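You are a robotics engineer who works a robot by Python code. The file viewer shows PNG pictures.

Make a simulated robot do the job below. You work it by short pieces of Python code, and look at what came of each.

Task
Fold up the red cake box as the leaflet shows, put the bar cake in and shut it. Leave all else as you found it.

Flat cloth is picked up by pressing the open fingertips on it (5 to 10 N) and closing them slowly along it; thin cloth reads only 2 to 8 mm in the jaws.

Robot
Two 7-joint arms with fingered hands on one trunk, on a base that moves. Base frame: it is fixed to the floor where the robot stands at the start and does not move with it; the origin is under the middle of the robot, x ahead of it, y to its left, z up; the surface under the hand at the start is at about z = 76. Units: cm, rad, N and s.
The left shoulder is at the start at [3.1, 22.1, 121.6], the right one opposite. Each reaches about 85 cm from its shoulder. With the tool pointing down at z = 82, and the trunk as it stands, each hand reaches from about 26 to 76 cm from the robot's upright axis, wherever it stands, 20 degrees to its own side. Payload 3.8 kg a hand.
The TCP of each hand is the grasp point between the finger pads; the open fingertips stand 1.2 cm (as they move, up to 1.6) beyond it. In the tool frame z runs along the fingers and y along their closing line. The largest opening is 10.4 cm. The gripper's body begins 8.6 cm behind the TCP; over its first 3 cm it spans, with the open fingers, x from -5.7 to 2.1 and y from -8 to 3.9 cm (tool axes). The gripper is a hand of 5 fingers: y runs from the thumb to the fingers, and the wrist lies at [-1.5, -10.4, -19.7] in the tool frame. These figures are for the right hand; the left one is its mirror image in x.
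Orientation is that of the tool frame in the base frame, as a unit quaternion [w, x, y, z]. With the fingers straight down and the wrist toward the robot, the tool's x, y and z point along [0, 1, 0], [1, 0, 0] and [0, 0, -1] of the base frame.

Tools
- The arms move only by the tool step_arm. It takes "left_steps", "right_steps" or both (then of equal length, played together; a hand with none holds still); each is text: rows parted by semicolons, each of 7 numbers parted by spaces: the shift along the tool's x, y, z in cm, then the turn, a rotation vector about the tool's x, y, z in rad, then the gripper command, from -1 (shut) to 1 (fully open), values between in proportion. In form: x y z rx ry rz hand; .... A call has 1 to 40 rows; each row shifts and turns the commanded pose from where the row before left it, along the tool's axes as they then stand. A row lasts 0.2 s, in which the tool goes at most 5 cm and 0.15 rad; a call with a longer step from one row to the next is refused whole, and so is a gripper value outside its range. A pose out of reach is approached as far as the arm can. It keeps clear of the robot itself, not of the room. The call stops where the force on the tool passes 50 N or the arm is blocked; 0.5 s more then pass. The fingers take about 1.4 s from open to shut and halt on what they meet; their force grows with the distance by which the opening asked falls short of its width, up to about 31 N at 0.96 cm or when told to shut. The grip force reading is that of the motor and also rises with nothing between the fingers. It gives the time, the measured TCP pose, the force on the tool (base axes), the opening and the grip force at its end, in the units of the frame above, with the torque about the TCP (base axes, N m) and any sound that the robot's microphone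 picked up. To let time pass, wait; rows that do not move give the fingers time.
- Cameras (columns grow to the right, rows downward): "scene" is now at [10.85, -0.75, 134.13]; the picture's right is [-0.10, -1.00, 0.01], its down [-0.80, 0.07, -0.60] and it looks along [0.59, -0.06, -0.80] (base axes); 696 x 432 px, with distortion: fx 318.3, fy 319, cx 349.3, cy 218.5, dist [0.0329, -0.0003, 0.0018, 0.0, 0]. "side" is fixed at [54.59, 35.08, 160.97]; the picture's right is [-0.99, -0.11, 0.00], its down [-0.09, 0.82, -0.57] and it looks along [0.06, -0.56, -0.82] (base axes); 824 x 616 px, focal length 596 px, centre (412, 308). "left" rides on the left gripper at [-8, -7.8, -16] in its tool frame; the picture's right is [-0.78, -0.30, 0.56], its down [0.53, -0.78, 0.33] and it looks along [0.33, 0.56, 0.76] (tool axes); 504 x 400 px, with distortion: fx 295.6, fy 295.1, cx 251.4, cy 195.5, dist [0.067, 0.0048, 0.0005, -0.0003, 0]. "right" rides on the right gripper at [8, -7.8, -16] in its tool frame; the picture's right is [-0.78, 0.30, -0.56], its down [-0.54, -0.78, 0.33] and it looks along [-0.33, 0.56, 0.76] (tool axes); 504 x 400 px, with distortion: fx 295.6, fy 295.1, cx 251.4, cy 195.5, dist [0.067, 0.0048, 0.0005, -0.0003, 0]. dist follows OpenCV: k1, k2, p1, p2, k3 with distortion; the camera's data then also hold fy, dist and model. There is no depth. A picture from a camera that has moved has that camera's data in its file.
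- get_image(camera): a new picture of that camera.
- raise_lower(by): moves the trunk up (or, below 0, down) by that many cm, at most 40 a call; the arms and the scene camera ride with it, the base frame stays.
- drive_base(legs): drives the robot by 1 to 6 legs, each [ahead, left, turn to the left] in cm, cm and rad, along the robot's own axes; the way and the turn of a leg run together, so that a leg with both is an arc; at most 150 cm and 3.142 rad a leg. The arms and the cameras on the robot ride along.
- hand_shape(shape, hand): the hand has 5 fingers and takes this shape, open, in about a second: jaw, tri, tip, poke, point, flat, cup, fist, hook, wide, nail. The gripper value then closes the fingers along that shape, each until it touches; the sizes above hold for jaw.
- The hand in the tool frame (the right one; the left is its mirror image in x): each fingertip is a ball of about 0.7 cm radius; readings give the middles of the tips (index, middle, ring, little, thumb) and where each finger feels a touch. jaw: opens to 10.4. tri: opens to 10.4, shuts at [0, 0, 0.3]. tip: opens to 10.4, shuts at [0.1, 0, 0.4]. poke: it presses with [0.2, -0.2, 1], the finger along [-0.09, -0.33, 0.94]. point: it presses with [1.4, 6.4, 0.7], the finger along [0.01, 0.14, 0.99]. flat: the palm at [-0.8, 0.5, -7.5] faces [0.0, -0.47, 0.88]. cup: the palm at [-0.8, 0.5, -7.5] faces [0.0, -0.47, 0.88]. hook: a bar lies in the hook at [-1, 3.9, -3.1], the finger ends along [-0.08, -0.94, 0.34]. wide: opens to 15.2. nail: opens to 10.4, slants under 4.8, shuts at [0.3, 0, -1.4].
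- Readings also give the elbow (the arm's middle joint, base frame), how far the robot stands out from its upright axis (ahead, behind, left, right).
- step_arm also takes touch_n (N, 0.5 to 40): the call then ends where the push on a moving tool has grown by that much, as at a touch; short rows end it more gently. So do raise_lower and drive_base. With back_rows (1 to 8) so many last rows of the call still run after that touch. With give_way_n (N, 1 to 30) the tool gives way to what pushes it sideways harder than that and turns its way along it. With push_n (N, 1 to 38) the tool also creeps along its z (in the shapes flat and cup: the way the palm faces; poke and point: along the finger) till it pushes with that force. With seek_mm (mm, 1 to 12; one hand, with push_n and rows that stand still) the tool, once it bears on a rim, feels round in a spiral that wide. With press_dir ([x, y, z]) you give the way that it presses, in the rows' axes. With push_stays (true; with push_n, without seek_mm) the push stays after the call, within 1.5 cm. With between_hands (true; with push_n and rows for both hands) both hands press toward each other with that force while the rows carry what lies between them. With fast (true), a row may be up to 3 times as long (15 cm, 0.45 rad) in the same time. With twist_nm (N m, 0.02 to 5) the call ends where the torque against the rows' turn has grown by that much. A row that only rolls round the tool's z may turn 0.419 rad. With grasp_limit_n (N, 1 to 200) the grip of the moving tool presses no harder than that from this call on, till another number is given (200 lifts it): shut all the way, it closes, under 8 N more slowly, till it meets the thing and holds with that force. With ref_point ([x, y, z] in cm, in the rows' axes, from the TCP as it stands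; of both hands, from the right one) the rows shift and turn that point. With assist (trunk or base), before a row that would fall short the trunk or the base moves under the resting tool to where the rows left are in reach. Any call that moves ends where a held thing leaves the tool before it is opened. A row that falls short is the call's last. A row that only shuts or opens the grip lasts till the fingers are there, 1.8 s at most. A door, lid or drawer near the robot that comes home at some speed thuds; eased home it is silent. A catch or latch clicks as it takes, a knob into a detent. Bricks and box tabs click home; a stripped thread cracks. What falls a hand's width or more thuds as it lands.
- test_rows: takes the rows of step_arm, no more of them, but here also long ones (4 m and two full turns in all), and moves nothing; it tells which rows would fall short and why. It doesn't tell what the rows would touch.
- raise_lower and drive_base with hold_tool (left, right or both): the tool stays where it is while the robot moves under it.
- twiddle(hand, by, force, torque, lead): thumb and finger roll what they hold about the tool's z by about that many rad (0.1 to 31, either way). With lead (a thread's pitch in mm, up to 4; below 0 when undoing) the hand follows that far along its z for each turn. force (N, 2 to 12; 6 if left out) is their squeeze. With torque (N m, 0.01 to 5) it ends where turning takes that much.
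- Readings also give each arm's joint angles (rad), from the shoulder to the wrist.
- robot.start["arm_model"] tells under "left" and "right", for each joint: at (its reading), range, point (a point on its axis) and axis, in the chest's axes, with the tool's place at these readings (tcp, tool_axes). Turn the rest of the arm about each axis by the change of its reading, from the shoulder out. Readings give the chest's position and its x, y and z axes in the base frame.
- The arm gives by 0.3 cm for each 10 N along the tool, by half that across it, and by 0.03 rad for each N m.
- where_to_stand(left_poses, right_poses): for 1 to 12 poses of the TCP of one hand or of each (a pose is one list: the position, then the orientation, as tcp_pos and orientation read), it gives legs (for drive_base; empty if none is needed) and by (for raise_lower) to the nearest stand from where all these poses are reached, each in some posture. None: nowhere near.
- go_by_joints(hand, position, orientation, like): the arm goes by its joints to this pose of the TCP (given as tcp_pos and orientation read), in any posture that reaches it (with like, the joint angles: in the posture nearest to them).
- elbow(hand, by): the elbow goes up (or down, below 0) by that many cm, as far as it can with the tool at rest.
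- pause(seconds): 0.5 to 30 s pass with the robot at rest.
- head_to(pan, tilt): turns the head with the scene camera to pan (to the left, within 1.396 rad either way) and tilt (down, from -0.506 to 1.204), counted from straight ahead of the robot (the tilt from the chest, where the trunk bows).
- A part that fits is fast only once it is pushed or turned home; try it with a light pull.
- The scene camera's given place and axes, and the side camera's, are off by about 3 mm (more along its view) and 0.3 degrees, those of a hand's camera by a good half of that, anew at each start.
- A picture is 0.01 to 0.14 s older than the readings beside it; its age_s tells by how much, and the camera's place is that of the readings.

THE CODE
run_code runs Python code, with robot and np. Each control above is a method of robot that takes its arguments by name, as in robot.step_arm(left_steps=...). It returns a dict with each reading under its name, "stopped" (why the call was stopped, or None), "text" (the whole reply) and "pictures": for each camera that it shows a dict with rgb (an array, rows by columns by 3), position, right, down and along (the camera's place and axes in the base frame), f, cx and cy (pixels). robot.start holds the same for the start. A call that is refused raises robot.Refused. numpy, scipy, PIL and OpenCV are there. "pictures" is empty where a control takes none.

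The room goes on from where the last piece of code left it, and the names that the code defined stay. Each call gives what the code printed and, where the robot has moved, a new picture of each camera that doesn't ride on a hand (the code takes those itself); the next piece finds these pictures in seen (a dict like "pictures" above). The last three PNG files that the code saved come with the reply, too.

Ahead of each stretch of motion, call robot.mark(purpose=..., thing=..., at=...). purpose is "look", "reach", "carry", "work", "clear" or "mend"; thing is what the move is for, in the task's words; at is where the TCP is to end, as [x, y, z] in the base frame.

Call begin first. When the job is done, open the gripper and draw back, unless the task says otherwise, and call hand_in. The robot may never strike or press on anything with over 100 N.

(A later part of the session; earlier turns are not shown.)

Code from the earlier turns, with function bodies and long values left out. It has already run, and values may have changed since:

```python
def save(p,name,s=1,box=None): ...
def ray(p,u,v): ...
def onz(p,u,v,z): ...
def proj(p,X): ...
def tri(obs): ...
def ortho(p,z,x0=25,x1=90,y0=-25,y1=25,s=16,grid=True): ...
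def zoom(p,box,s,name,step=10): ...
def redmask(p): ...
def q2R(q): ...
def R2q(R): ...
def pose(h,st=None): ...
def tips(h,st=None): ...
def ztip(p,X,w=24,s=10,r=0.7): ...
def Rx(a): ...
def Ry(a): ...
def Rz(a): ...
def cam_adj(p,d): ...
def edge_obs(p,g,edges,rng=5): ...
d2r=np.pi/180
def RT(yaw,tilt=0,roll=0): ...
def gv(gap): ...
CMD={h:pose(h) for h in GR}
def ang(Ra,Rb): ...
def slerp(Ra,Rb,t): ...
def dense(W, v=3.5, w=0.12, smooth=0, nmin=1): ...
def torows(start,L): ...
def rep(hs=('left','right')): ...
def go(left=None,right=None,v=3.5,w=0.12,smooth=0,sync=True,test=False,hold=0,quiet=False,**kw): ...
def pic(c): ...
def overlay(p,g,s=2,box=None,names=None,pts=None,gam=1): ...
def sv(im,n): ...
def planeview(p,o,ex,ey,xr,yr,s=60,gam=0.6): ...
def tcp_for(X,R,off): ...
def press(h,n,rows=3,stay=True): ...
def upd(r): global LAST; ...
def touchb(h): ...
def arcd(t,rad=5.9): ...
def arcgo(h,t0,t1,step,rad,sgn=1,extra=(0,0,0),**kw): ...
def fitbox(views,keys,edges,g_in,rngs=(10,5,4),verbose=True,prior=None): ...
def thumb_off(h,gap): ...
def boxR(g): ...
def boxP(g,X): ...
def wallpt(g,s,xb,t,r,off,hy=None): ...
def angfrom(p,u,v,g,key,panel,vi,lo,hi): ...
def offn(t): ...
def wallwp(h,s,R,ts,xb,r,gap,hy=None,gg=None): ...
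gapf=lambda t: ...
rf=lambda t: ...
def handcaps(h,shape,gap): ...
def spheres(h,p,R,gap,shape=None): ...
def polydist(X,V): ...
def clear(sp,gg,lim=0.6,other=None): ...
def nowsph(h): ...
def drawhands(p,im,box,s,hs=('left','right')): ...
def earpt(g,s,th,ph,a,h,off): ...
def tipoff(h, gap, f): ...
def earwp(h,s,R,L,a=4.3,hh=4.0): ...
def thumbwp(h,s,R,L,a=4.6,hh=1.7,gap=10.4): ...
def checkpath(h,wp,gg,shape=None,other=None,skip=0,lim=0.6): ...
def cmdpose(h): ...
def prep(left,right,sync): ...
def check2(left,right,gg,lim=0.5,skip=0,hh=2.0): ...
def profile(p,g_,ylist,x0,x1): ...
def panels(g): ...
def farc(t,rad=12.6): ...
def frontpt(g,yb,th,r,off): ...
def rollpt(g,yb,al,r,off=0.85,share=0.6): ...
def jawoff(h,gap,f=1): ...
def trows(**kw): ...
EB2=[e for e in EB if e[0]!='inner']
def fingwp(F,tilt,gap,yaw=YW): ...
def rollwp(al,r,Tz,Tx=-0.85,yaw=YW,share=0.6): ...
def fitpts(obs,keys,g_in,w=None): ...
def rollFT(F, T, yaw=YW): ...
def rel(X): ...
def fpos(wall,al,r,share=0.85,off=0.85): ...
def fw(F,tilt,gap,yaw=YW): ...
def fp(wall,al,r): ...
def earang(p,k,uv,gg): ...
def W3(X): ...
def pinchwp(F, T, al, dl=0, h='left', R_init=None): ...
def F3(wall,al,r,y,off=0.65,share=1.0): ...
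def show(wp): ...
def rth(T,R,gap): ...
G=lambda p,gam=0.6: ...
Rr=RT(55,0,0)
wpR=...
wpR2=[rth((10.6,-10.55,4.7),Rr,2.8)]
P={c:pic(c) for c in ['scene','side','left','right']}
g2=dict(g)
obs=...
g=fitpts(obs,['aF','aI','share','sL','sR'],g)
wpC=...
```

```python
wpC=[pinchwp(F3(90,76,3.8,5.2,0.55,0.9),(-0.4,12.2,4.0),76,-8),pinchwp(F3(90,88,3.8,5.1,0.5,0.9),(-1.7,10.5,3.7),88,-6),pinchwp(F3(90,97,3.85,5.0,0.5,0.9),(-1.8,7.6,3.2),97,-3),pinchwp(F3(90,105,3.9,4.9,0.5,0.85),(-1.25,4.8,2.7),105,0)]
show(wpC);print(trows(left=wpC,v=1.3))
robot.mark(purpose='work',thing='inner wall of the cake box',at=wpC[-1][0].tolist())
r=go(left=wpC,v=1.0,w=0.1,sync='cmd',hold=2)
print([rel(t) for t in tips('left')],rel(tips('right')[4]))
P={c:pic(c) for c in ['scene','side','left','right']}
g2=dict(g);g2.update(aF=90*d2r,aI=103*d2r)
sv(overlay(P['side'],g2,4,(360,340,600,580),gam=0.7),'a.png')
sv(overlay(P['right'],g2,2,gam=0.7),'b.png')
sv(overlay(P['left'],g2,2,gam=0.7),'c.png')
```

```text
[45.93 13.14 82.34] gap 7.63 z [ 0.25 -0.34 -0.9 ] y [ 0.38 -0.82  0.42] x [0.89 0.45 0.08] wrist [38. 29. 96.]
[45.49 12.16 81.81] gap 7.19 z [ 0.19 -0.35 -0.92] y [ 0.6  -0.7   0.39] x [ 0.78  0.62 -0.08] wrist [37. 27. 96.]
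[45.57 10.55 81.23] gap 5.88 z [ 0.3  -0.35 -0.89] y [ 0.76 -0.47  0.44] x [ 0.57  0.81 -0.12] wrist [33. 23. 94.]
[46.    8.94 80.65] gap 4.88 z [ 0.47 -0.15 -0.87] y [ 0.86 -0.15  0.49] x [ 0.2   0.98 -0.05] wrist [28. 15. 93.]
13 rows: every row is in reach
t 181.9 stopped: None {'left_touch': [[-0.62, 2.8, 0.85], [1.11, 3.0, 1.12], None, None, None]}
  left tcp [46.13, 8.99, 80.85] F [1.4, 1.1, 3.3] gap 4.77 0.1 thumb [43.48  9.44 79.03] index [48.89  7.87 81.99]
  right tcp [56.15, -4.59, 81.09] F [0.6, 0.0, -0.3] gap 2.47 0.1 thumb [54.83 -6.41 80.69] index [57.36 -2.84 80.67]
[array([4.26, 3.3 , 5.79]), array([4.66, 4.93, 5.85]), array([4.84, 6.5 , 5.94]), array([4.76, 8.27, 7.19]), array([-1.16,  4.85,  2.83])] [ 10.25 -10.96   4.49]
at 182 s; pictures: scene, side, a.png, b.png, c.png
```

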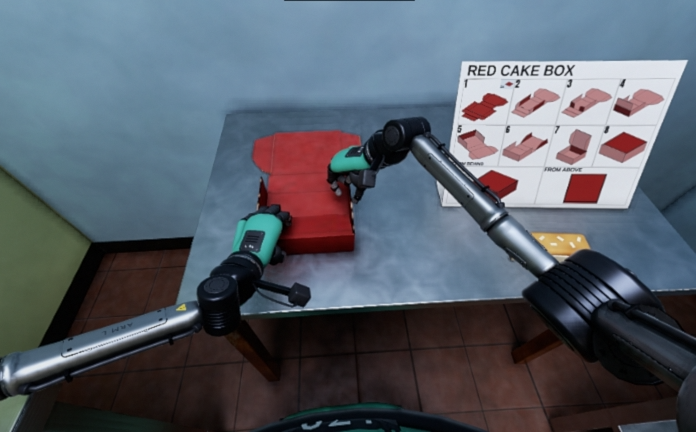

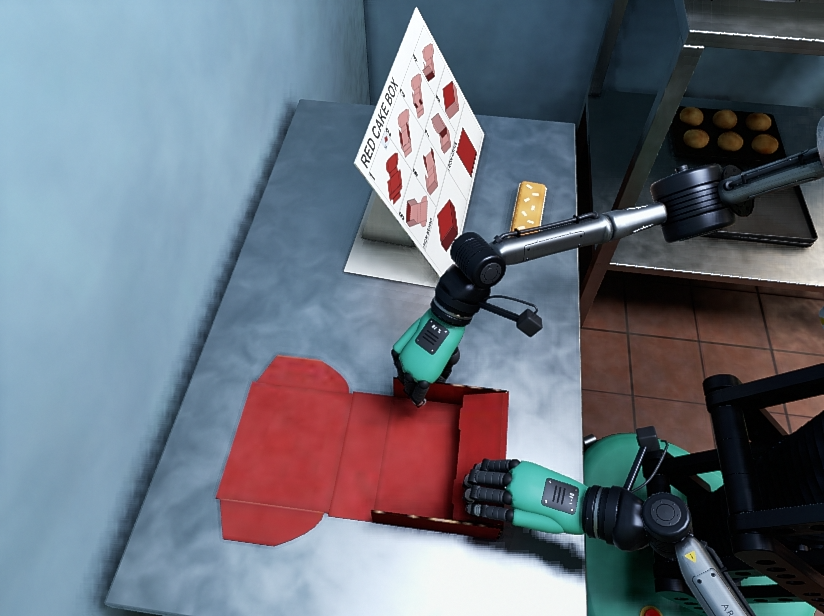

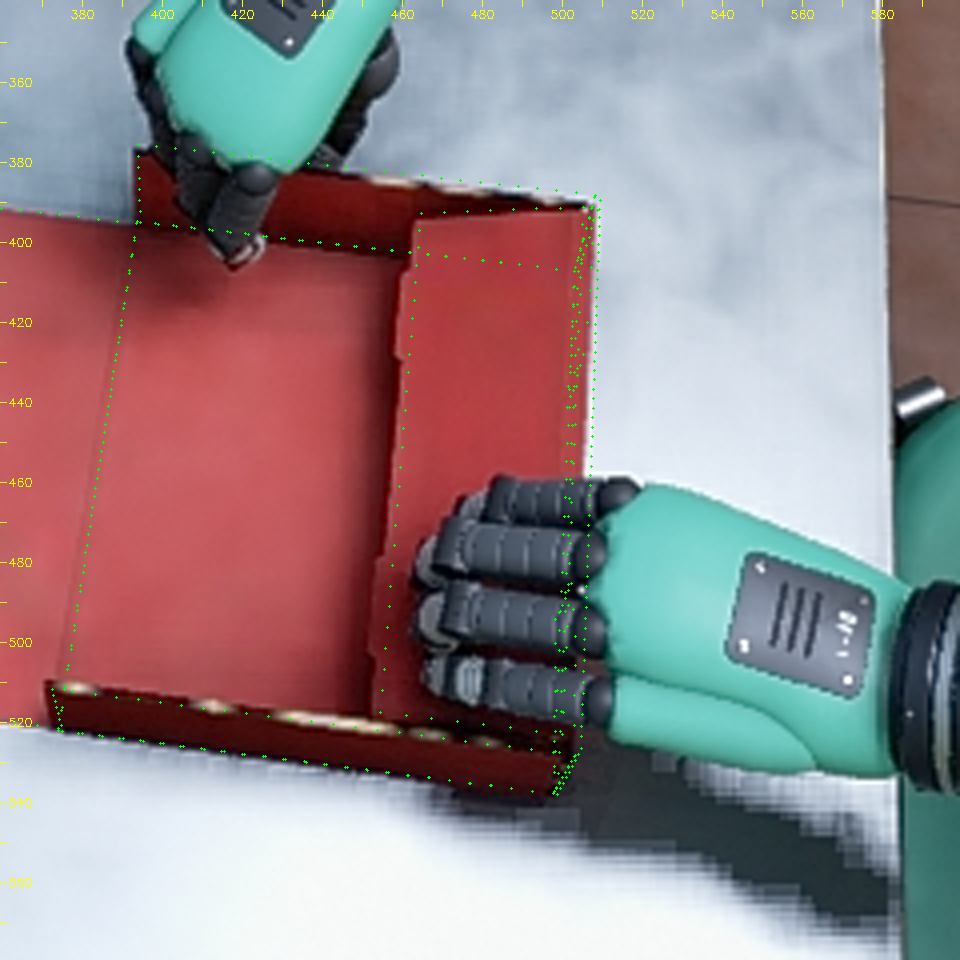

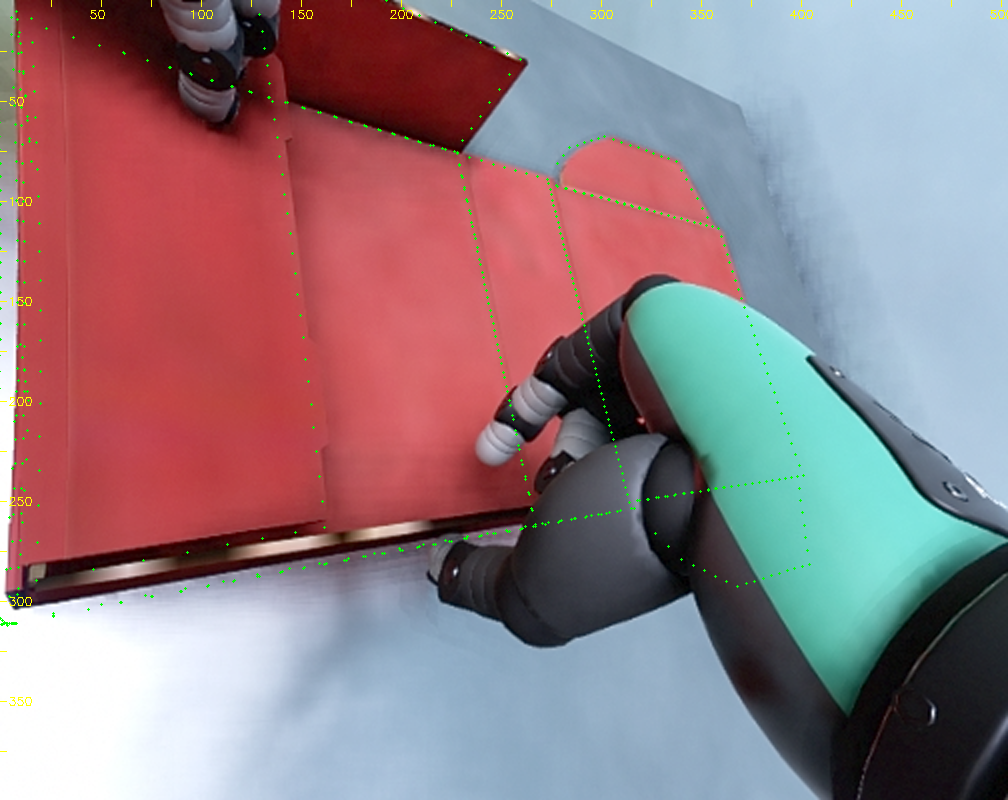

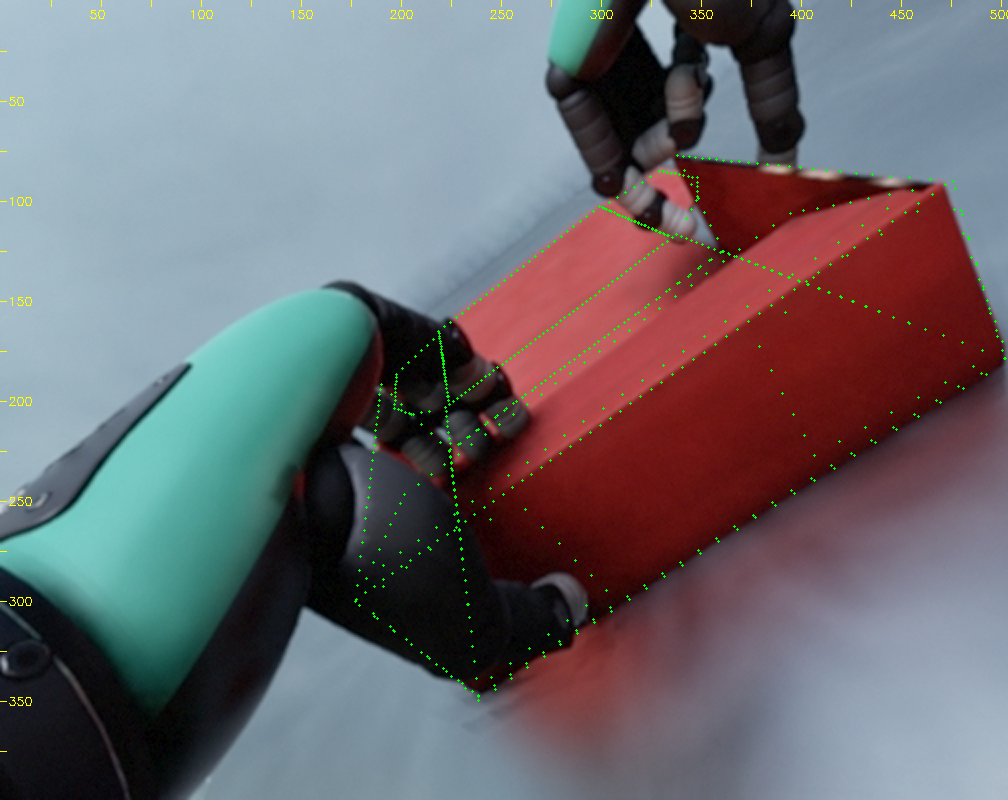

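```python
g=fitbox([P['scene'],P['side'],P['right'],P['left']],['cx','cy','yaw'],EB2,g2)
g.update(sL=89*d2r,sR=89*d2r,eL=90*d2r,eR=90*d2r,share=0.85)
print([rel(t) for t in tips('left')],rel(tips('right')[4]))
wpR=[rth((10.5,-11.2,7.0),Rr,2.8),rth((10.8,-8.6,7.3),Rr,2.8),rth((11.0,-6.8,4.5),Rr,2.8),rth((11.0,-6.5,1.05),Rr,2.8)]
check2(None,wpR,g,lim=0.3,skip=1)
wpD=[pinchwp(F3(90,al,r_,4.9,0.5,90/al),(-0.8,4.7,tz),al,0) for al,r_,tz in [(120,3.9,2.9),(135,3.95,2.8),(150,4.0,2.6),(162,4.0,2.3),(172,4.0,2.1)]]
show(wpD);print(trows(left=wpD,v=1))
for w_,al in zip(wpD,[120,135,150,162,172]):
    g3=dict(g);g3.update(aF=90*d2r,aI=al*d2r,share=90/al)
    print(al,clear(spheres('left',w_[0],w_[1],(w_[2]+1)*5.2),g3,0.5,spheres('right',wpR[-1][0],wpR[-1][1],2.8)))
```

```text
fit 17.4 [41, 53, 26, 15] {'cx': 53.51, 'cy': 4.73, 'yaw': -0.68}
[array([3.99, 3.09, 5.79]), array([4.37, 4.72, 5.85]), array([4.54, 6.3 , 5.94]), array([4.45, 8.07, 7.19]), array([-1.44,  4.59,  2.83])] [ 10.11 -11.12   4.49]
  row 2 right [56.6 -3.5 83.6] {'thumb-sideR': 0.24}
  row 9 right [57.  -0.1 77.5] {'thumb-base': 0.09, 'index-base': 0.05, 'thumb-sideR': -0.12}
[46.39  9.15 80.31] gap 3.74 z [ 0.34 -0.21 -0.92] y [ 0.91 -0.17  0.38] x [ 0.24  0.96 -0.13] wrist [31. 16. 94.]
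[46.18  9.2  79.87] gap 3.05 z [ 0.22 -0.31 -0.93] y [ 0.94 -0.19  0.28] x [ 0.26  0.93 -0.25] wrist [32. 19. 95.]
[45.84  9.34 79.48] gap 2.24 z [ 0.12 -0.53 -0.84] y [ 0.95 -0.18  0.26] x [ 0.29  0.83 -0.48] wrist [34. 23. 93.]
[45.43  9.79 79.23] gap 1.53 z [ 0.11 -0.97 -0.21] y [0.94 0.03 0.34] x [ 0.32  0.23 -0.92] wrist [34. 29. 78.]
[45.15  9.31 79.21] gap 0.96 z [ 0.14 -0.76 -0.63] y [ 0.97 -0.    0.23] x [ 0.17  0.65 -0.74] wrist [32. 25. 88.]
19 rows: every row is in reach
120 {'thumb-earL': 0.08, 'thumb-front': -0.08, 'middle-inner': -0.39, 'ring-inner': -0.06, 'index-inner': -0.36, 'HH index-palm': 9.0}
135 {'little-sideL': 0.02, 'thumb-earL': 0.08, 'thumb-front': -0.08, 'middle-inner': -0.38, 'ring-inner': -0.09, 'index-inner': -0.35, 'HH index-palm': 9.2}
150 {'little-sideL': -0.84, 'ring-sideL': 0.08, 'thumb-earL': 0.08, 'thumb-front': -0.08, 'middle-inner': -0.36, 'little-inner': 0.4, 'ring-inner': -0.14, 'index-inner': -0.35, 'HH index-palm': 10.1}
162 {'little-base': -0.7, 'ring-base': 0.11, 'middle-sideL': -1.03, 'little-sideL': -0.61, 'ring-sideL': -0.89, 'index-sideL': -0.88, 'thumb-earL': 0.14, 'thumb-front': -0.02, 'middle-inner': -0.34, 'little-inner': 0.23, 'ring-inner': -0.23, 'index-inner': -0.39, 'HH middle-index': 11.6}
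172 {'little-base': 0.2, 'ring-base': 0.32, 'middle-sideL': -0.48, 'little-sideL': -0.7, 'ring-sideL': -0.87, 'thumb-earL': 0.19, 'index-earL': 0.39, 'thumb-front': 0.03, 'middle-inner': -0.33, 'little-inner': -0.0, 'ring-inner': -0.15, 'index-inner': -0.44, 'HH index-index': 11.6}
at 182 s; pictures: scene, side
```

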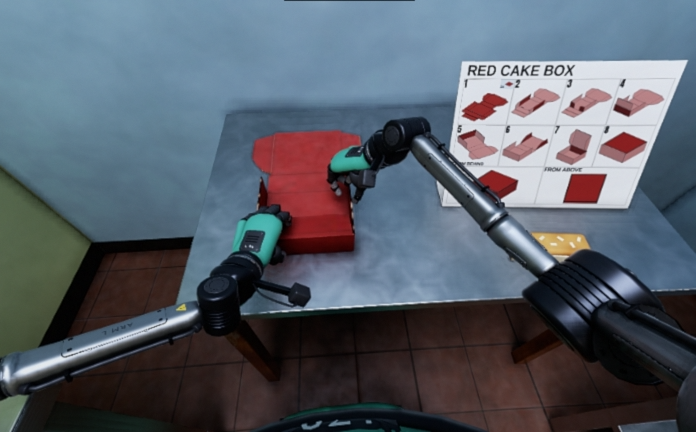

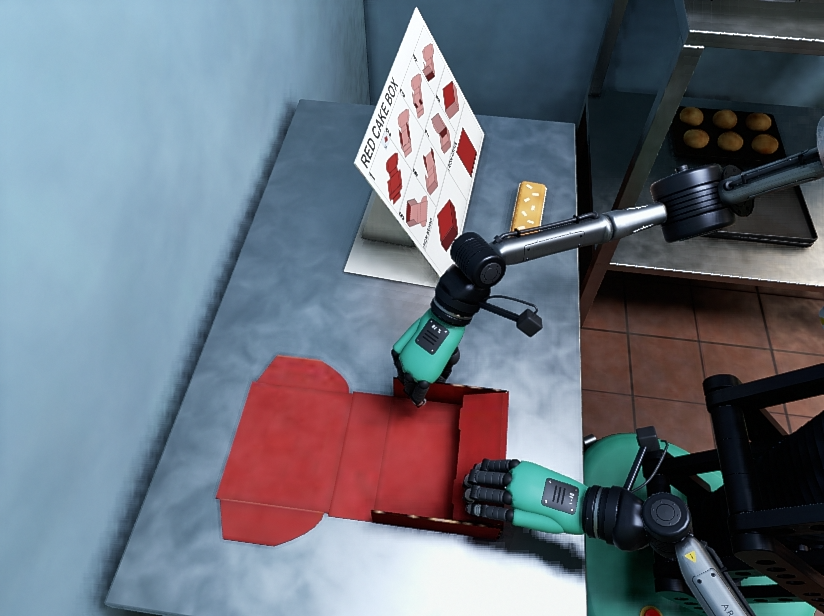

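```python
def sqwp(F,T,yaw,y):
    # F,T (x,z) in the crease frame; middle fingertip at lateral y
    dx,dz=F[0]-T[0],F[1]-T[1];dx=(dx-1.1*np.sin(-yaw*d2r))/np.cos(yaw*d2r)
    return fingwp(W3((F[0],y,F[1])),np.degrees(np.arctan2(dz,dx))+np.degrees(0.15/np.hypot(dx,dz)),np.hypot(dx,dz)-1.45,yaw)
wpR=[rth((10.5,-11.2,7.2),Rr,2.8),rth((10.8,-8.2,7.4),Rr,2.8),rth((11.0,-5.8,4.5),Rr,2.8),rth((11.0,-5.4,1.05),Rr,2.8)]
check2(None,wpR,g,lim=0.3,skip=1)
wpD=[sqwp(fpos(90,al,r_,90/al,0.55),(-0.8,tz),yw,y_) for al,r_,tz,yw,y_ in [(120,3.9,2.9,-10,4.7),(135,3.95,2.8,-8,4.6),(150,4.0,2.5,-6,4.5),(162,4.0,2.15,-4,4.4),(172,4.0,1.95,-3,4.4)]]
show(wpD);print(trows(left=wpD,v=1))
for w_,al in zip(wpD,[120,135,150,162,172]):
    g3=dict(g);g3.update(aF=90*d2r,aI=al*d2r,share=90/al)
    print(al,clear(spheres('left',w_[0],w_[1],(w_[2]+1)*5.2),g3,0.5,spheres('right',wpR[-1][0],wpR[-1][1],2.8)))
```

```text
row 10 right [57.   1.  77.5] {'thumb-base': 0.09, 'index-base': 0.05}
[46.43  8.88 80.27] gap 3.78 z [ 0.35 -0.07 -0.93] y [ 0.92 -0.17  0.36] x [0.19 0.98 0.  ] wrist [30. 13. 95.]
[46.25  8.65 79.76] gap 3.11 z [ 0.23 -0.03 -0.97] y [ 0.96 -0.15  0.23] x [0.15 0.99 0.  ] wrist [32. 12. 97.]
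[45.94  8.43 79.23] gap 2.35 z [ 0.15 -0.02 -0.99] y [ 0.98 -0.12  0.15] x [0.12 0.99 0.  ] wrist [33. 11. 97.]
[45.59  8.24 78.83] gap 1.66 z [ 0.15 -0.01 -0.99] y [ 0.99 -0.08  0.15] x [0.08 1.   0.  ] wrist [33. 11. 97.]
[45.27  8.2  78.6 ] gap 1.01 z [ 0.17 -0.01 -0.99] y [ 0.98 -0.06  0.17] x [0.06 1.   0.  ] wrist [32. 11. 96.]
7 rows: every row is in reach
120 {'thumb-earL': 0.08, 'thumb-front': -0.08, 'middle-inner': -0.34, 'ring-inner': 0.14, 'index-inner': -0.46, 'HH palm-cam': 6.9}
135 {'thumb-earL': 0.08, 'thumb-front': -0.08, 'middle-inner': -0.33, 'ring-inner': 0.14, 'index-inner': -0.47, 'HH palm-cam': 6.7}
150 {'thumb-earL': 0.09, 'thumb-front': -0.08, 'middle-inner': -0.31, 'ring-inner': 0.08, 'index-inner': -0.45, 'HH cam-cam': 6.6}
162 {'thumb-earL': 0.17, 'thumb-front': -0.08, 'middle-inner': -0.29, 'little-inner': 0.44, 'ring-inner': -0.02, 'index-inner': -0.4, 'HH cam-cam': 6.7}
172 {'thumb-earL': 0.21, 'thumb-front': -0.08, 'middle-inner': -0.28, 'little-inner': 0.08, 'ring-inner': -0.1, 'index-inner': -0.37, 'HH palm-cam': 6.9}
at 182 s; pictures: scene, side
```

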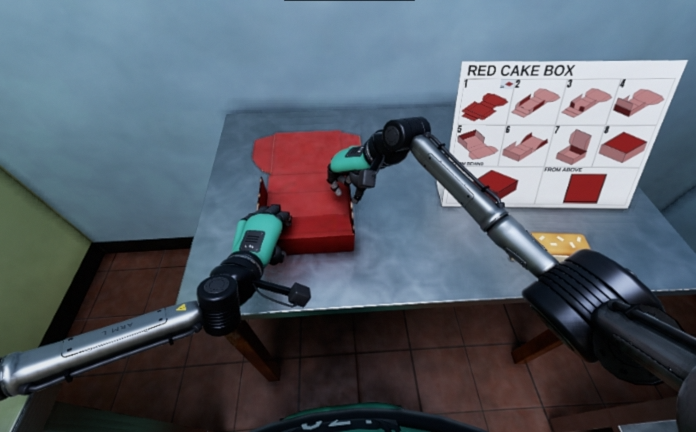

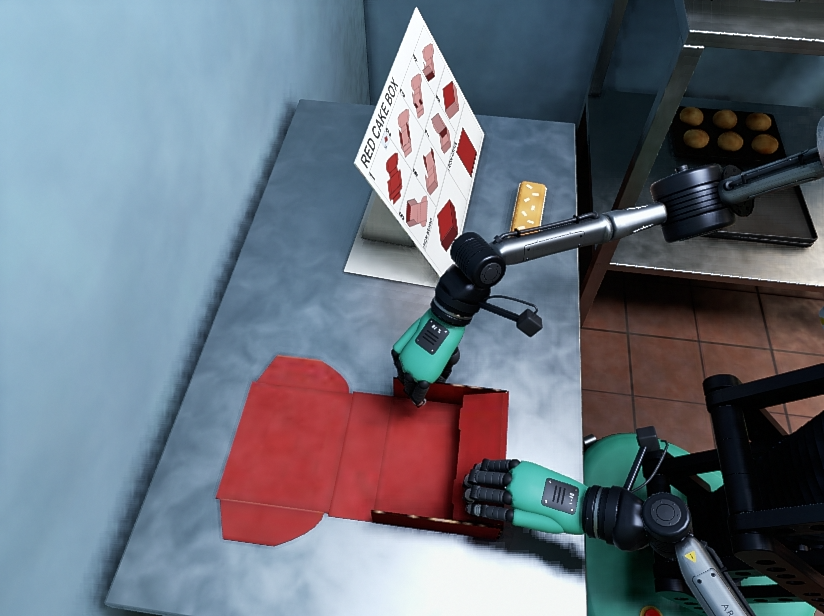

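```python
robot.mark(purpose='reach',thing='floor of the cake box, to hold it',at=wpR[-1][0].tolist())
r=go(right=wpR,v=2.2,sync='cmd',quiet=True)
r=press('right',14,3)
robot.mark(purpose='work',thing='inner wall of the cake box',at=wpD[2][0].tolist())
r=go(left=wpD[:3],v=0.35,w=0.06,sync='cmd',hold=2)
print([rel(t) for t in tips('left')],rel(tips('right')[4]))
P={c:pic(c) for c in ['scene','side','left','right']}
g2=dict(g);g2.update(aF=90*d2r,aI=150*d2r,share=0.6)
sv(overlay(P['side'],g2,4,(360,340,600,580),gam=0.7),'a.png')
sv(overlay(P['right'],g2,2,gam=0.6),'b.png')
sv(overlay(P['left'],g2,2,gam=0.7),'c.png')
```

```text
t 185.2 stopped: None {'left_touch': [[-0.63, 2.73, 0.82], [1.12, 2.98, 1.12], None, None, None], 'right_touch': [None, None, None, None, [0.42, -2.61, 1.23]]}
  left tcp [46.05, 9.04, 80.81] F [1.3, -0.1, 1.8] gap 4.9 0.0 thumb [43.4   9.49 78.99] index [48.87  7.85 82.1 ]
  right tcp [57.02, 1.25, 77.51] F [-1.8, -0.7, 14.7] gap 2.8 0.1 thumb [55.68 -0.5  77.18] index [58.3   3.09 77.12]
t 187.5 stopped: stopped in row 10 (left hand): the held thing left the tool; the commanded pose is now the measured one {'left_touch': [[-0.63, 2.32, 0.76], [1.01, 2.09, 0.75], [2.68, 1.85, 0.35], None, None], 'right_touch': [None, None, None, None, [0.46, -2.58, 1.19]]}
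  left tcp [46.03, 8.4, 79.4] F [4.3, -0.5, 2.0] gap 3.74 5.1 thumb [43.99  8.61 78.89] index [48.66  7.51 79.4 ]
  right tcp [57.04, 1.3, 77.48] F [-2.4, -0.7, 14.9] gap 2.76 0.1 thumb [55.77 -0.58 77.14] index [58.27  3.06 77.15]
[array([3.77, 2.72, 3.2 ]), array([3.91, 4.35, 3.14]), array([3.57, 5.99, 3.46]), array([3.76, 7.62, 4.8 ]), array([-0.92,  3.77,  2.69])] [10.97 -5.28  0.94]
at 188 s; pictures: scene, side, a.png, b.png, c.png
```

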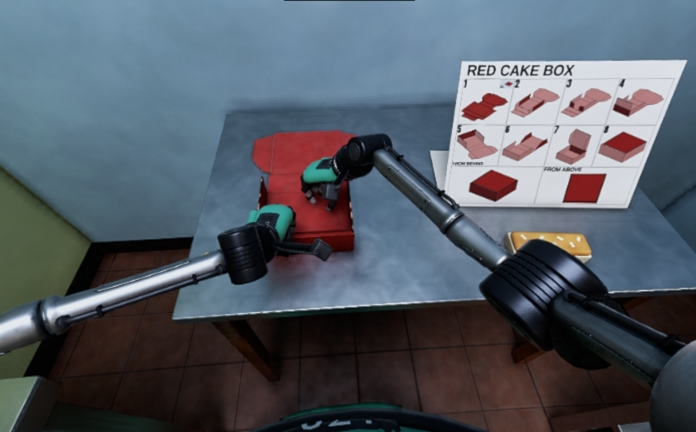

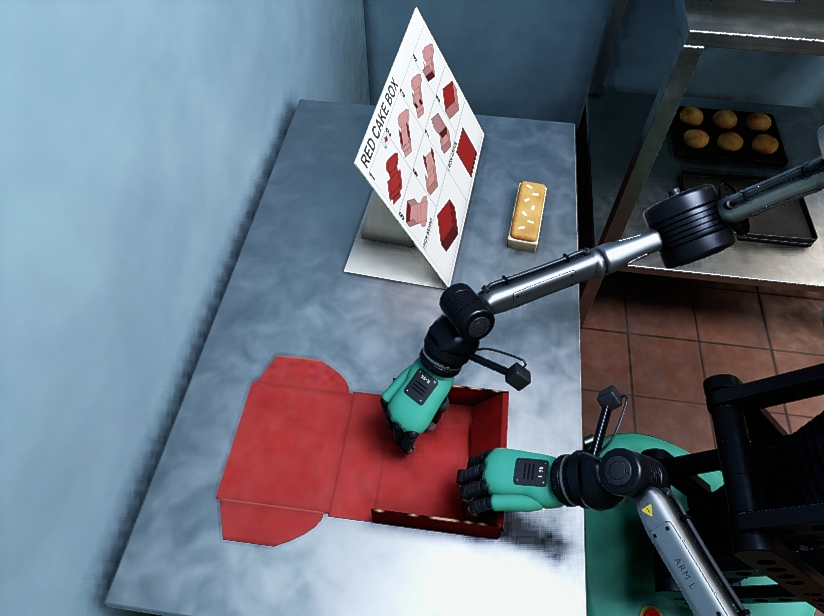

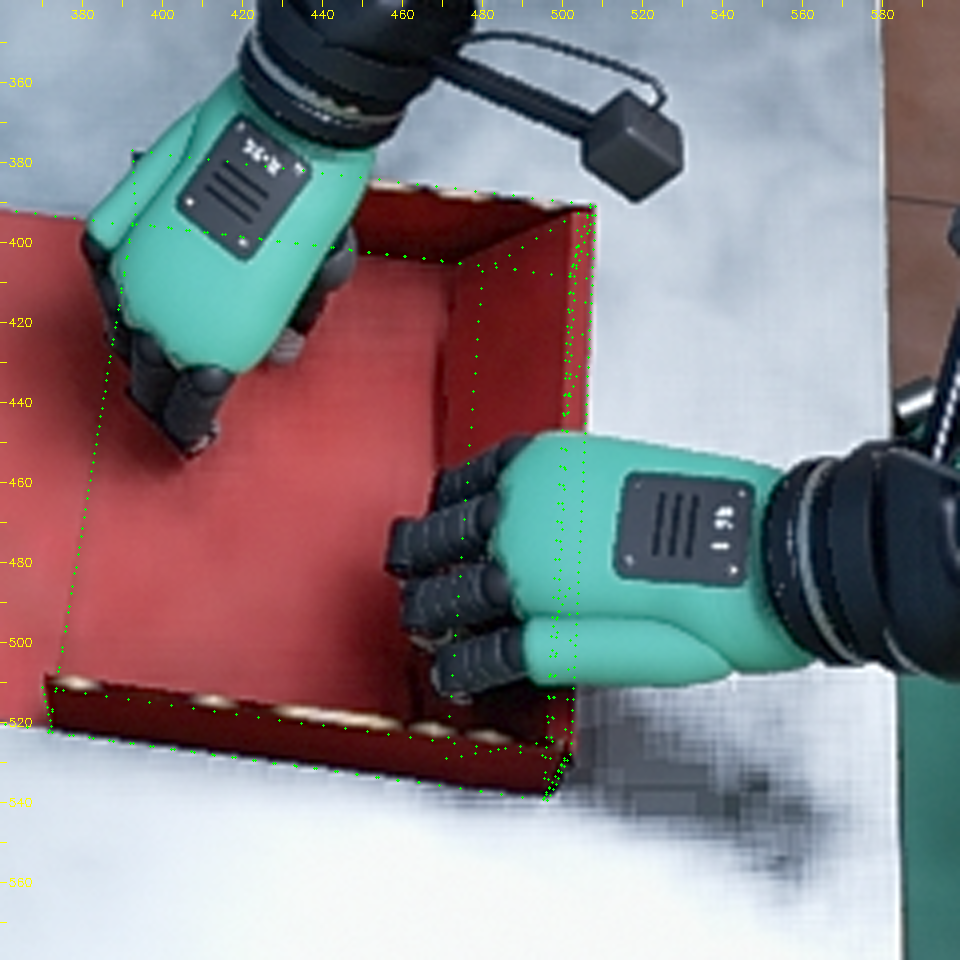

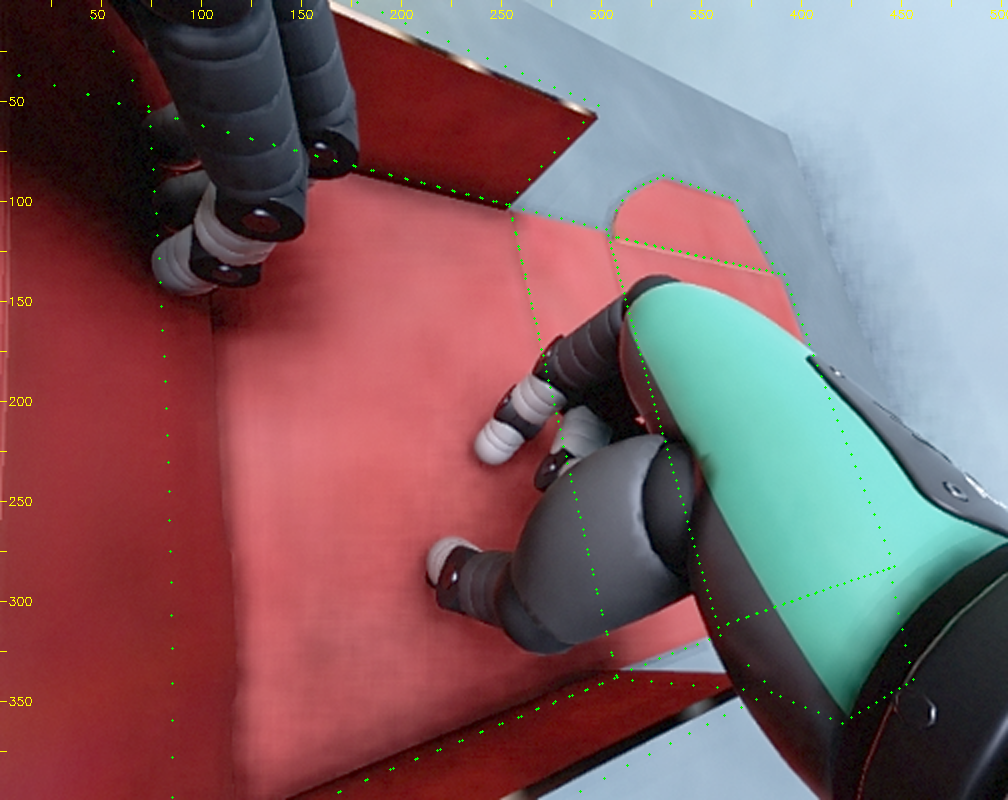

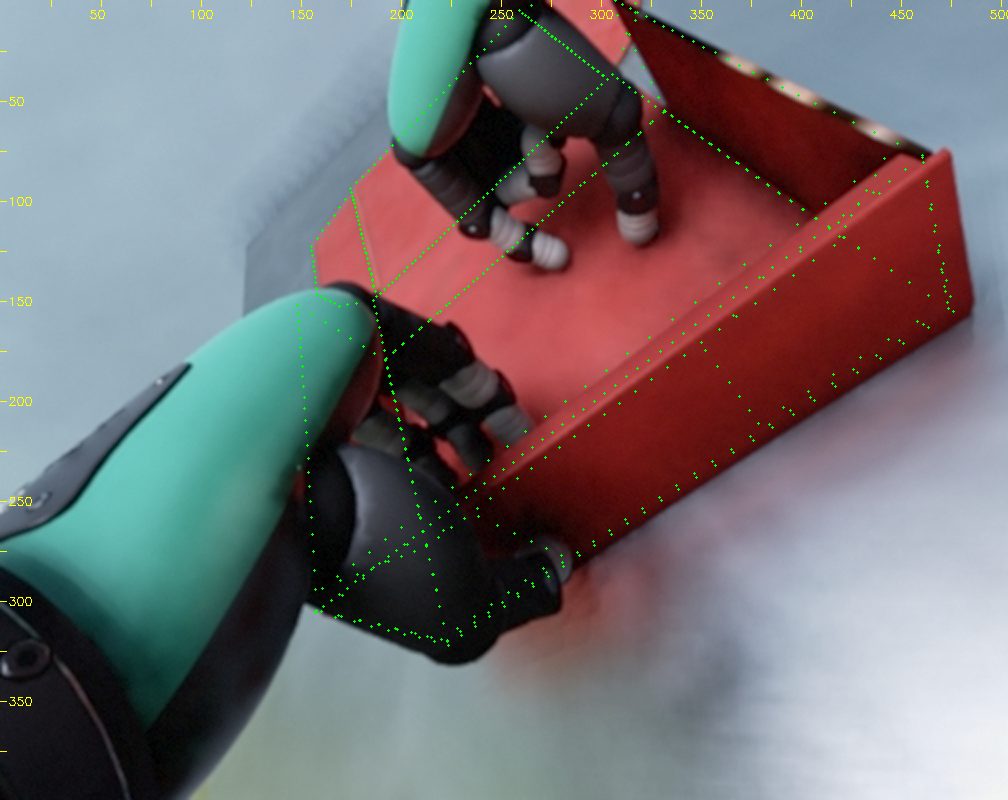

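```python
wpE=[sqwp(fpos(90,al,r_,90/al,0.55),(-0.8,tz),yw,y_) for al,r_,tz,yw,y_ in [(155,4.2,2.3,-5,4.4),(166,4.15,2.05,-3,4.4),(176,4.1,1.95,-2,4.4)]]
show(wpE)
robot.mark(purpose='work',thing='inner wall of the cake box, tabs into slots',at=wpE[-1][0].tolist())
r=go(left=wpE,v=0.2,w=0.05,hold=3)
print(r['text'][:900])
print([rel(t) for t in tips('left')],rel(tips('right')[4]))
P={c:pic(c) for c in ['scene','side','left','right']}
g2=dict(g);g2.update(aF=90*d2r,aI=180*d2r,share=0.5)
sv(overlay(P['side'],g2,4,(360,340,600,580),gam=0.7),'a.png')
sv(overlay(P['right'],g2,2,gam=0.5),'b.png')
sv(overlay(P['left'],g2,2,gam=0.7),'c.png')
```

```text
[45.86  8.28 78.94] gap 2.15 z [ 0.1  -0.01 -0.99] y [ 0.99 -0.1   0.1 ] x [0.1 1.  0. ] wrist [34. 11. 97.]
[45.51  8.2  78.65] gap 1.44 z [ 0.11 -0.01 -0.99] y [ 0.99 -0.06  0.11] x [0.06 1.   0.  ] wrist [33. 10. 97.]
[45.16  8.17 78.52] gap 0.75 z [ 0.11 -0.01 -0.99] y [ 0.99 -0.05  0.11] x [0.05 1.   0.  ] wrist [33. 10. 97.]
t 190.5 stopped: None {'left_touch': [[-0.6, 1.56, 0.5], [1.07, 1.46, 0.46], [2.67, 1.41, 0.12], None, [0.05, -0.69, 0.17]], 'right_touch': [None, None, None, None, [0.35, -2.46, 1.2]]}
  left tcp [45.49, 8.13, 78.71] F [5.2, -0.1, 5.0] gap 2.3 19.1 thumb [44.26  8.23 78.43] index [47.46  7.38 78.56]
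  right tcp [57.05, 1.3, 77.46] F [-3.3, -1.1, 12.8] gap 3.13 0.0 thumb [55.77 -0.53 77.16] index [58.17  3.08 77.19]
time_s: 190.5
left_tcp_pos: [45.49, 8.13, 78.71]
left_orientation: [0.04, 0.723, 0.688, 0.042]
left_ft_force: [5.2, -0.1, 5.0]
left_mean force: [5.61, 0.37, 4.13]
left_torque: [0.02, -0.1, -0.06]
left_finger_gap: 2.3
left_gripper_force: 19.1
left_shape: jaw
left_fingertips: [[-0.65, 1.97, 0.38], [1.09, 1.99, 0.5], [2.81, 1.93, 0.0], [4.2, 1.75, -1.2], [0.04, -1.26, 0.14]]
left_touch: [[-0.6, 1.56, 0.5], [1.07, 1.46, 0.46], [2.67, 1.41, 0.12], -, [0.05, -0.69, 0.17]]
left_joint angles: [0.763, 0.723, -1.353, 1.93, 0.082, -1.176, 1.34]
left_elbow: [19.18, 39.06, 103.63]
right_tcp_pos: [57.05, 1.3, 77.46]
right_orientation: [0.0, 0.301, 0.954, 0.002]
right_ft_force: [-3.3, -1.1, 12.8]
right_mean force: [-3.39, -1.07, 14.17]
right_still pressing with: 14
right_torque: [-0.24, 0.29, -0.01]
right_finger_gap: 3.13
right_gripper_force: 0.0
right_shape: tip
right_fingertips: [[0.11, 2.1, 0.28], [
[array([2.56, 2.58, 2.36]), array([2.66, 4.32, 2.25]), array([2.61, 6.04, 2.75]), array([2.34, 7.43, 3.93]), array([-0.64,  3.39,  2.23])] [10.97 -5.23  0.96]
at 190 s; pictures: scene, side, a.png, b.png, c.png
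```

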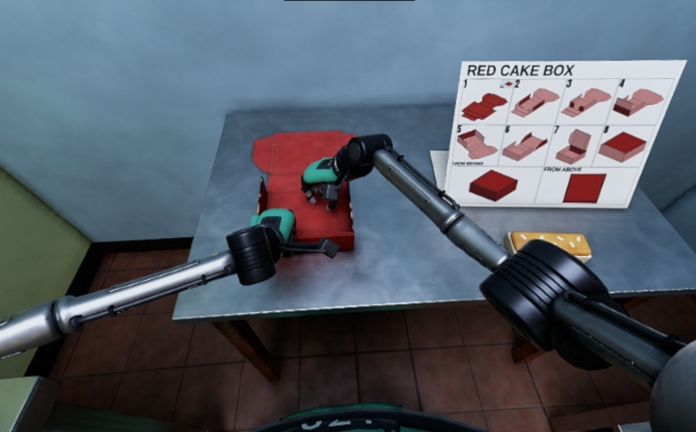

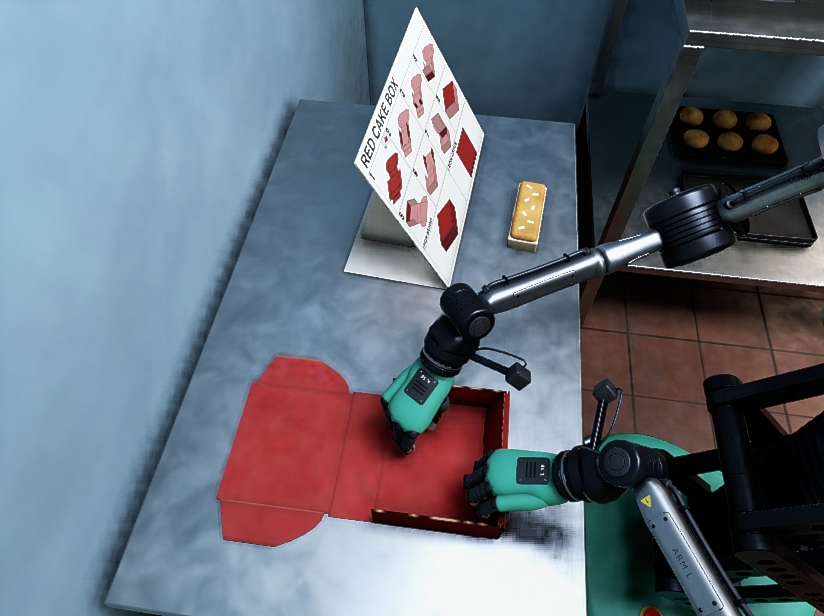

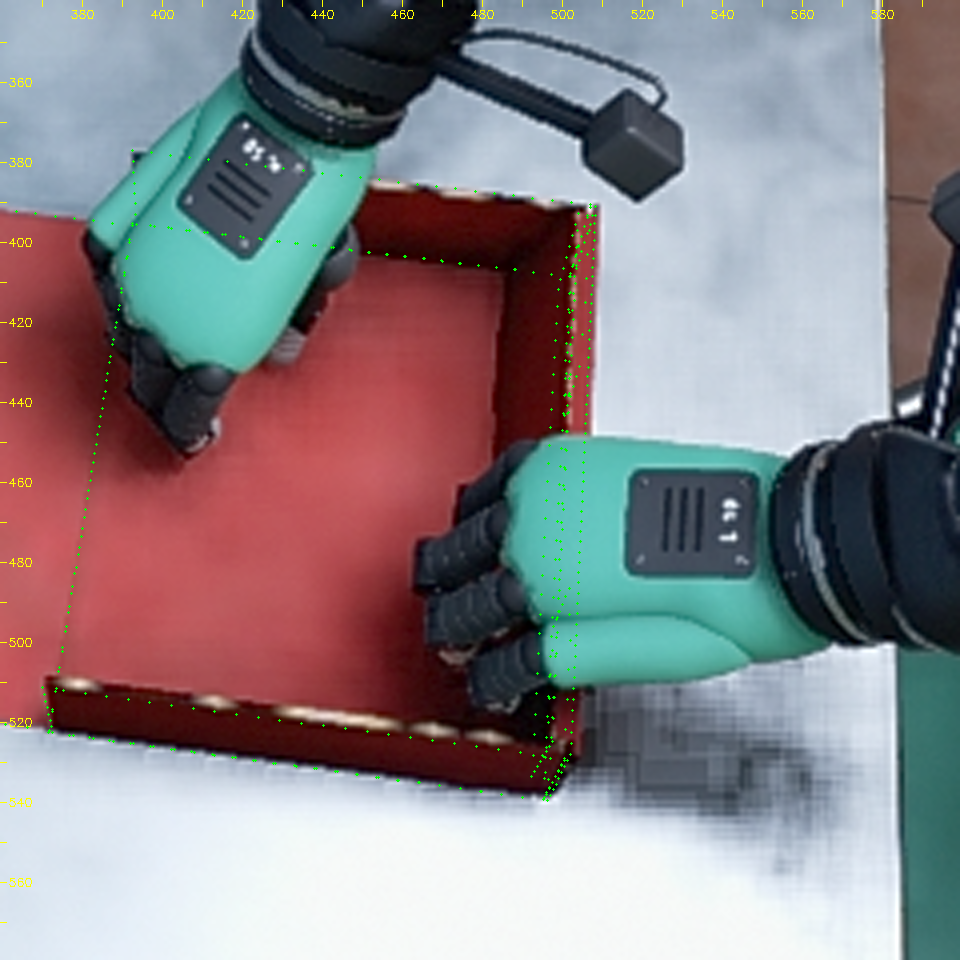

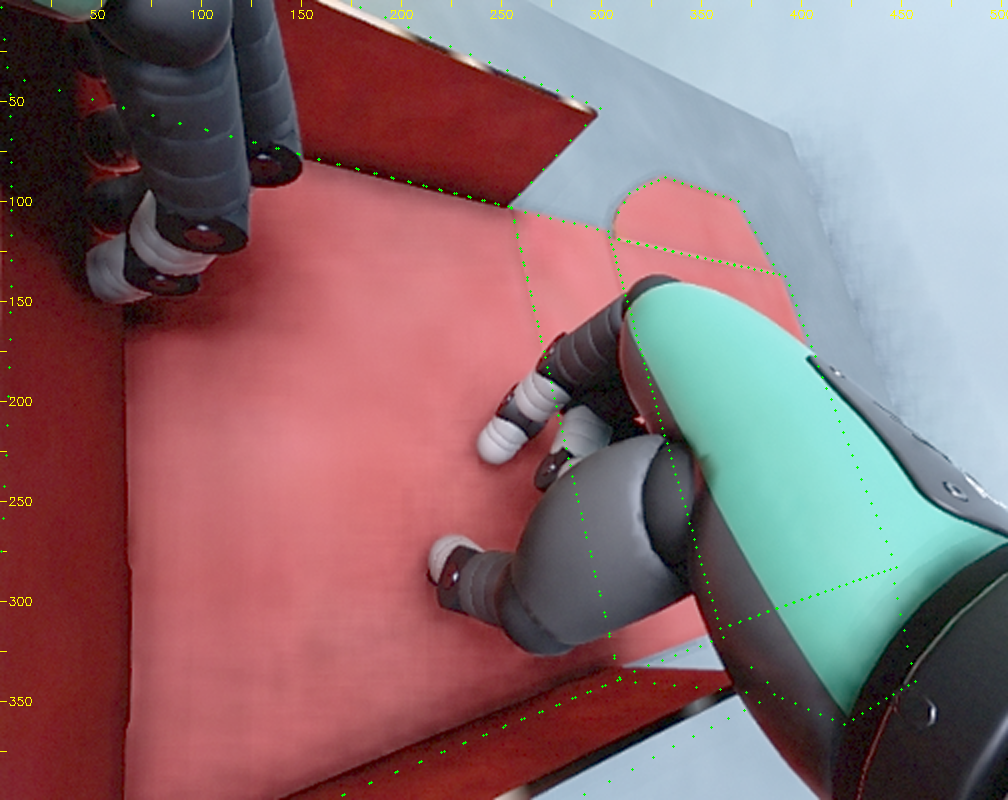

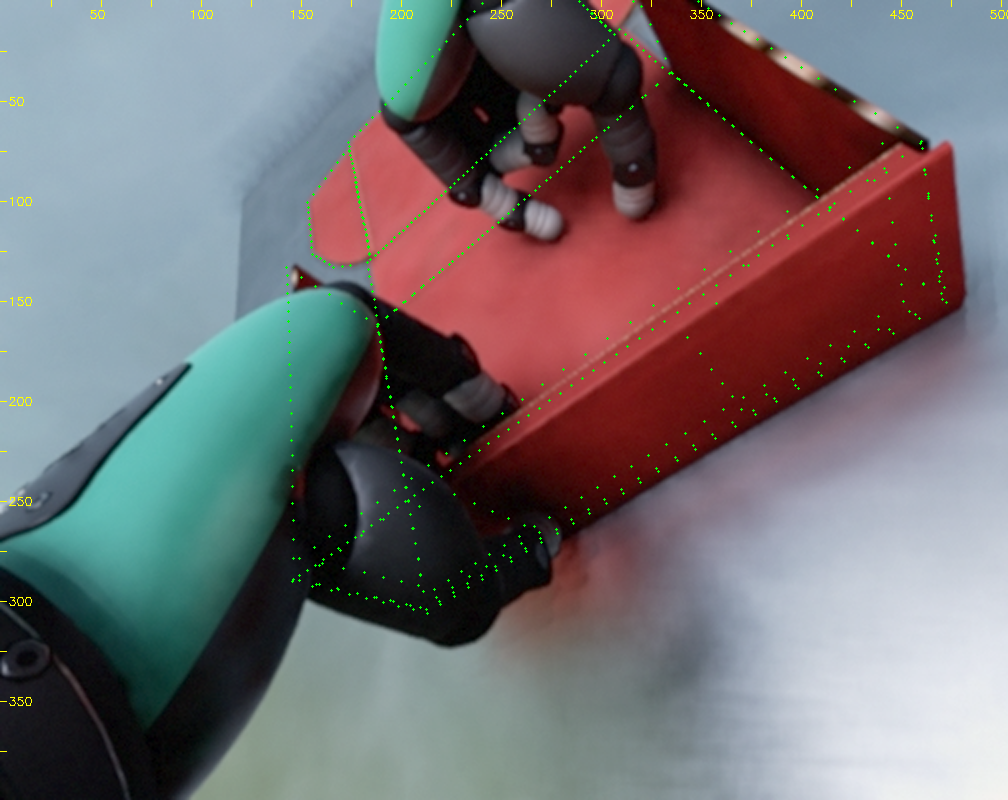

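```python
p,R=CMD['left']
r=go(left=[(p+[0.1,0,0.35],R,-1.0)],v=0.12,sync='cmd',hold=5)
print([l for l in r['text'].splitlines() if 'sound' in l.lower() or 'click' in l.lower() or 'mean' in l])
print([rel(t) for t in tips('left')],rel(tips('right')[4]))
P={c:pic(c) for c in ['scene','side','left','right']}
sv(overlay(P['side'],g2,4,(360,340,600,580),gam=0.7),'a.png')
sv(overlay(P['right'],None,2,gam=0.5),'b.png')
sv(overlay(P['left'],None,2,gam=0.7),'c.png')
```

```text
t 192.7 stopped: None {'left_touch': [[-0.32, 1.48, 0.4], [1.1, 1.33, 0.57], [2.81, 1.27, 0.13], [4.29, 0.87, -1.1], [0.04, -0.56, 0.16]], 'right_touch': [[0.29, 2.29, 1.16], None, None, None, [0.25, -2.43, 1.23]]}
  left tcp [45.16, 8.07, 78.88] F [5.0, -1.5, -0.9] gap 1.86 31.1 thumb [44.06  8.14 78.65] index [47.07  7.61 78.78]
  right tcp [57.04, 1.34, 77.7] F [-3.7, 0.0, 14.3] gap 2.67 0.0 thumb [55.97 -0.41 77.34] index [58.24  3.1  77.29]
['left_mean force: [5.55, -1.09, -1.37]', 'right_mean force: [-3.74, -0.21, 13.57]']
[array([2.18, 2.8 , 2.58]), array([2.25, 4.32, 2.4 ]), array([2.09, 6.07, 2.83]), array([1.74, 7.51, 3.92]), array([-0.84,  3.3 ,  2.45])] [11.17 -5.11  1.14]
at 193 s; pictures: scene, side, a.png, b.png, c.png
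```

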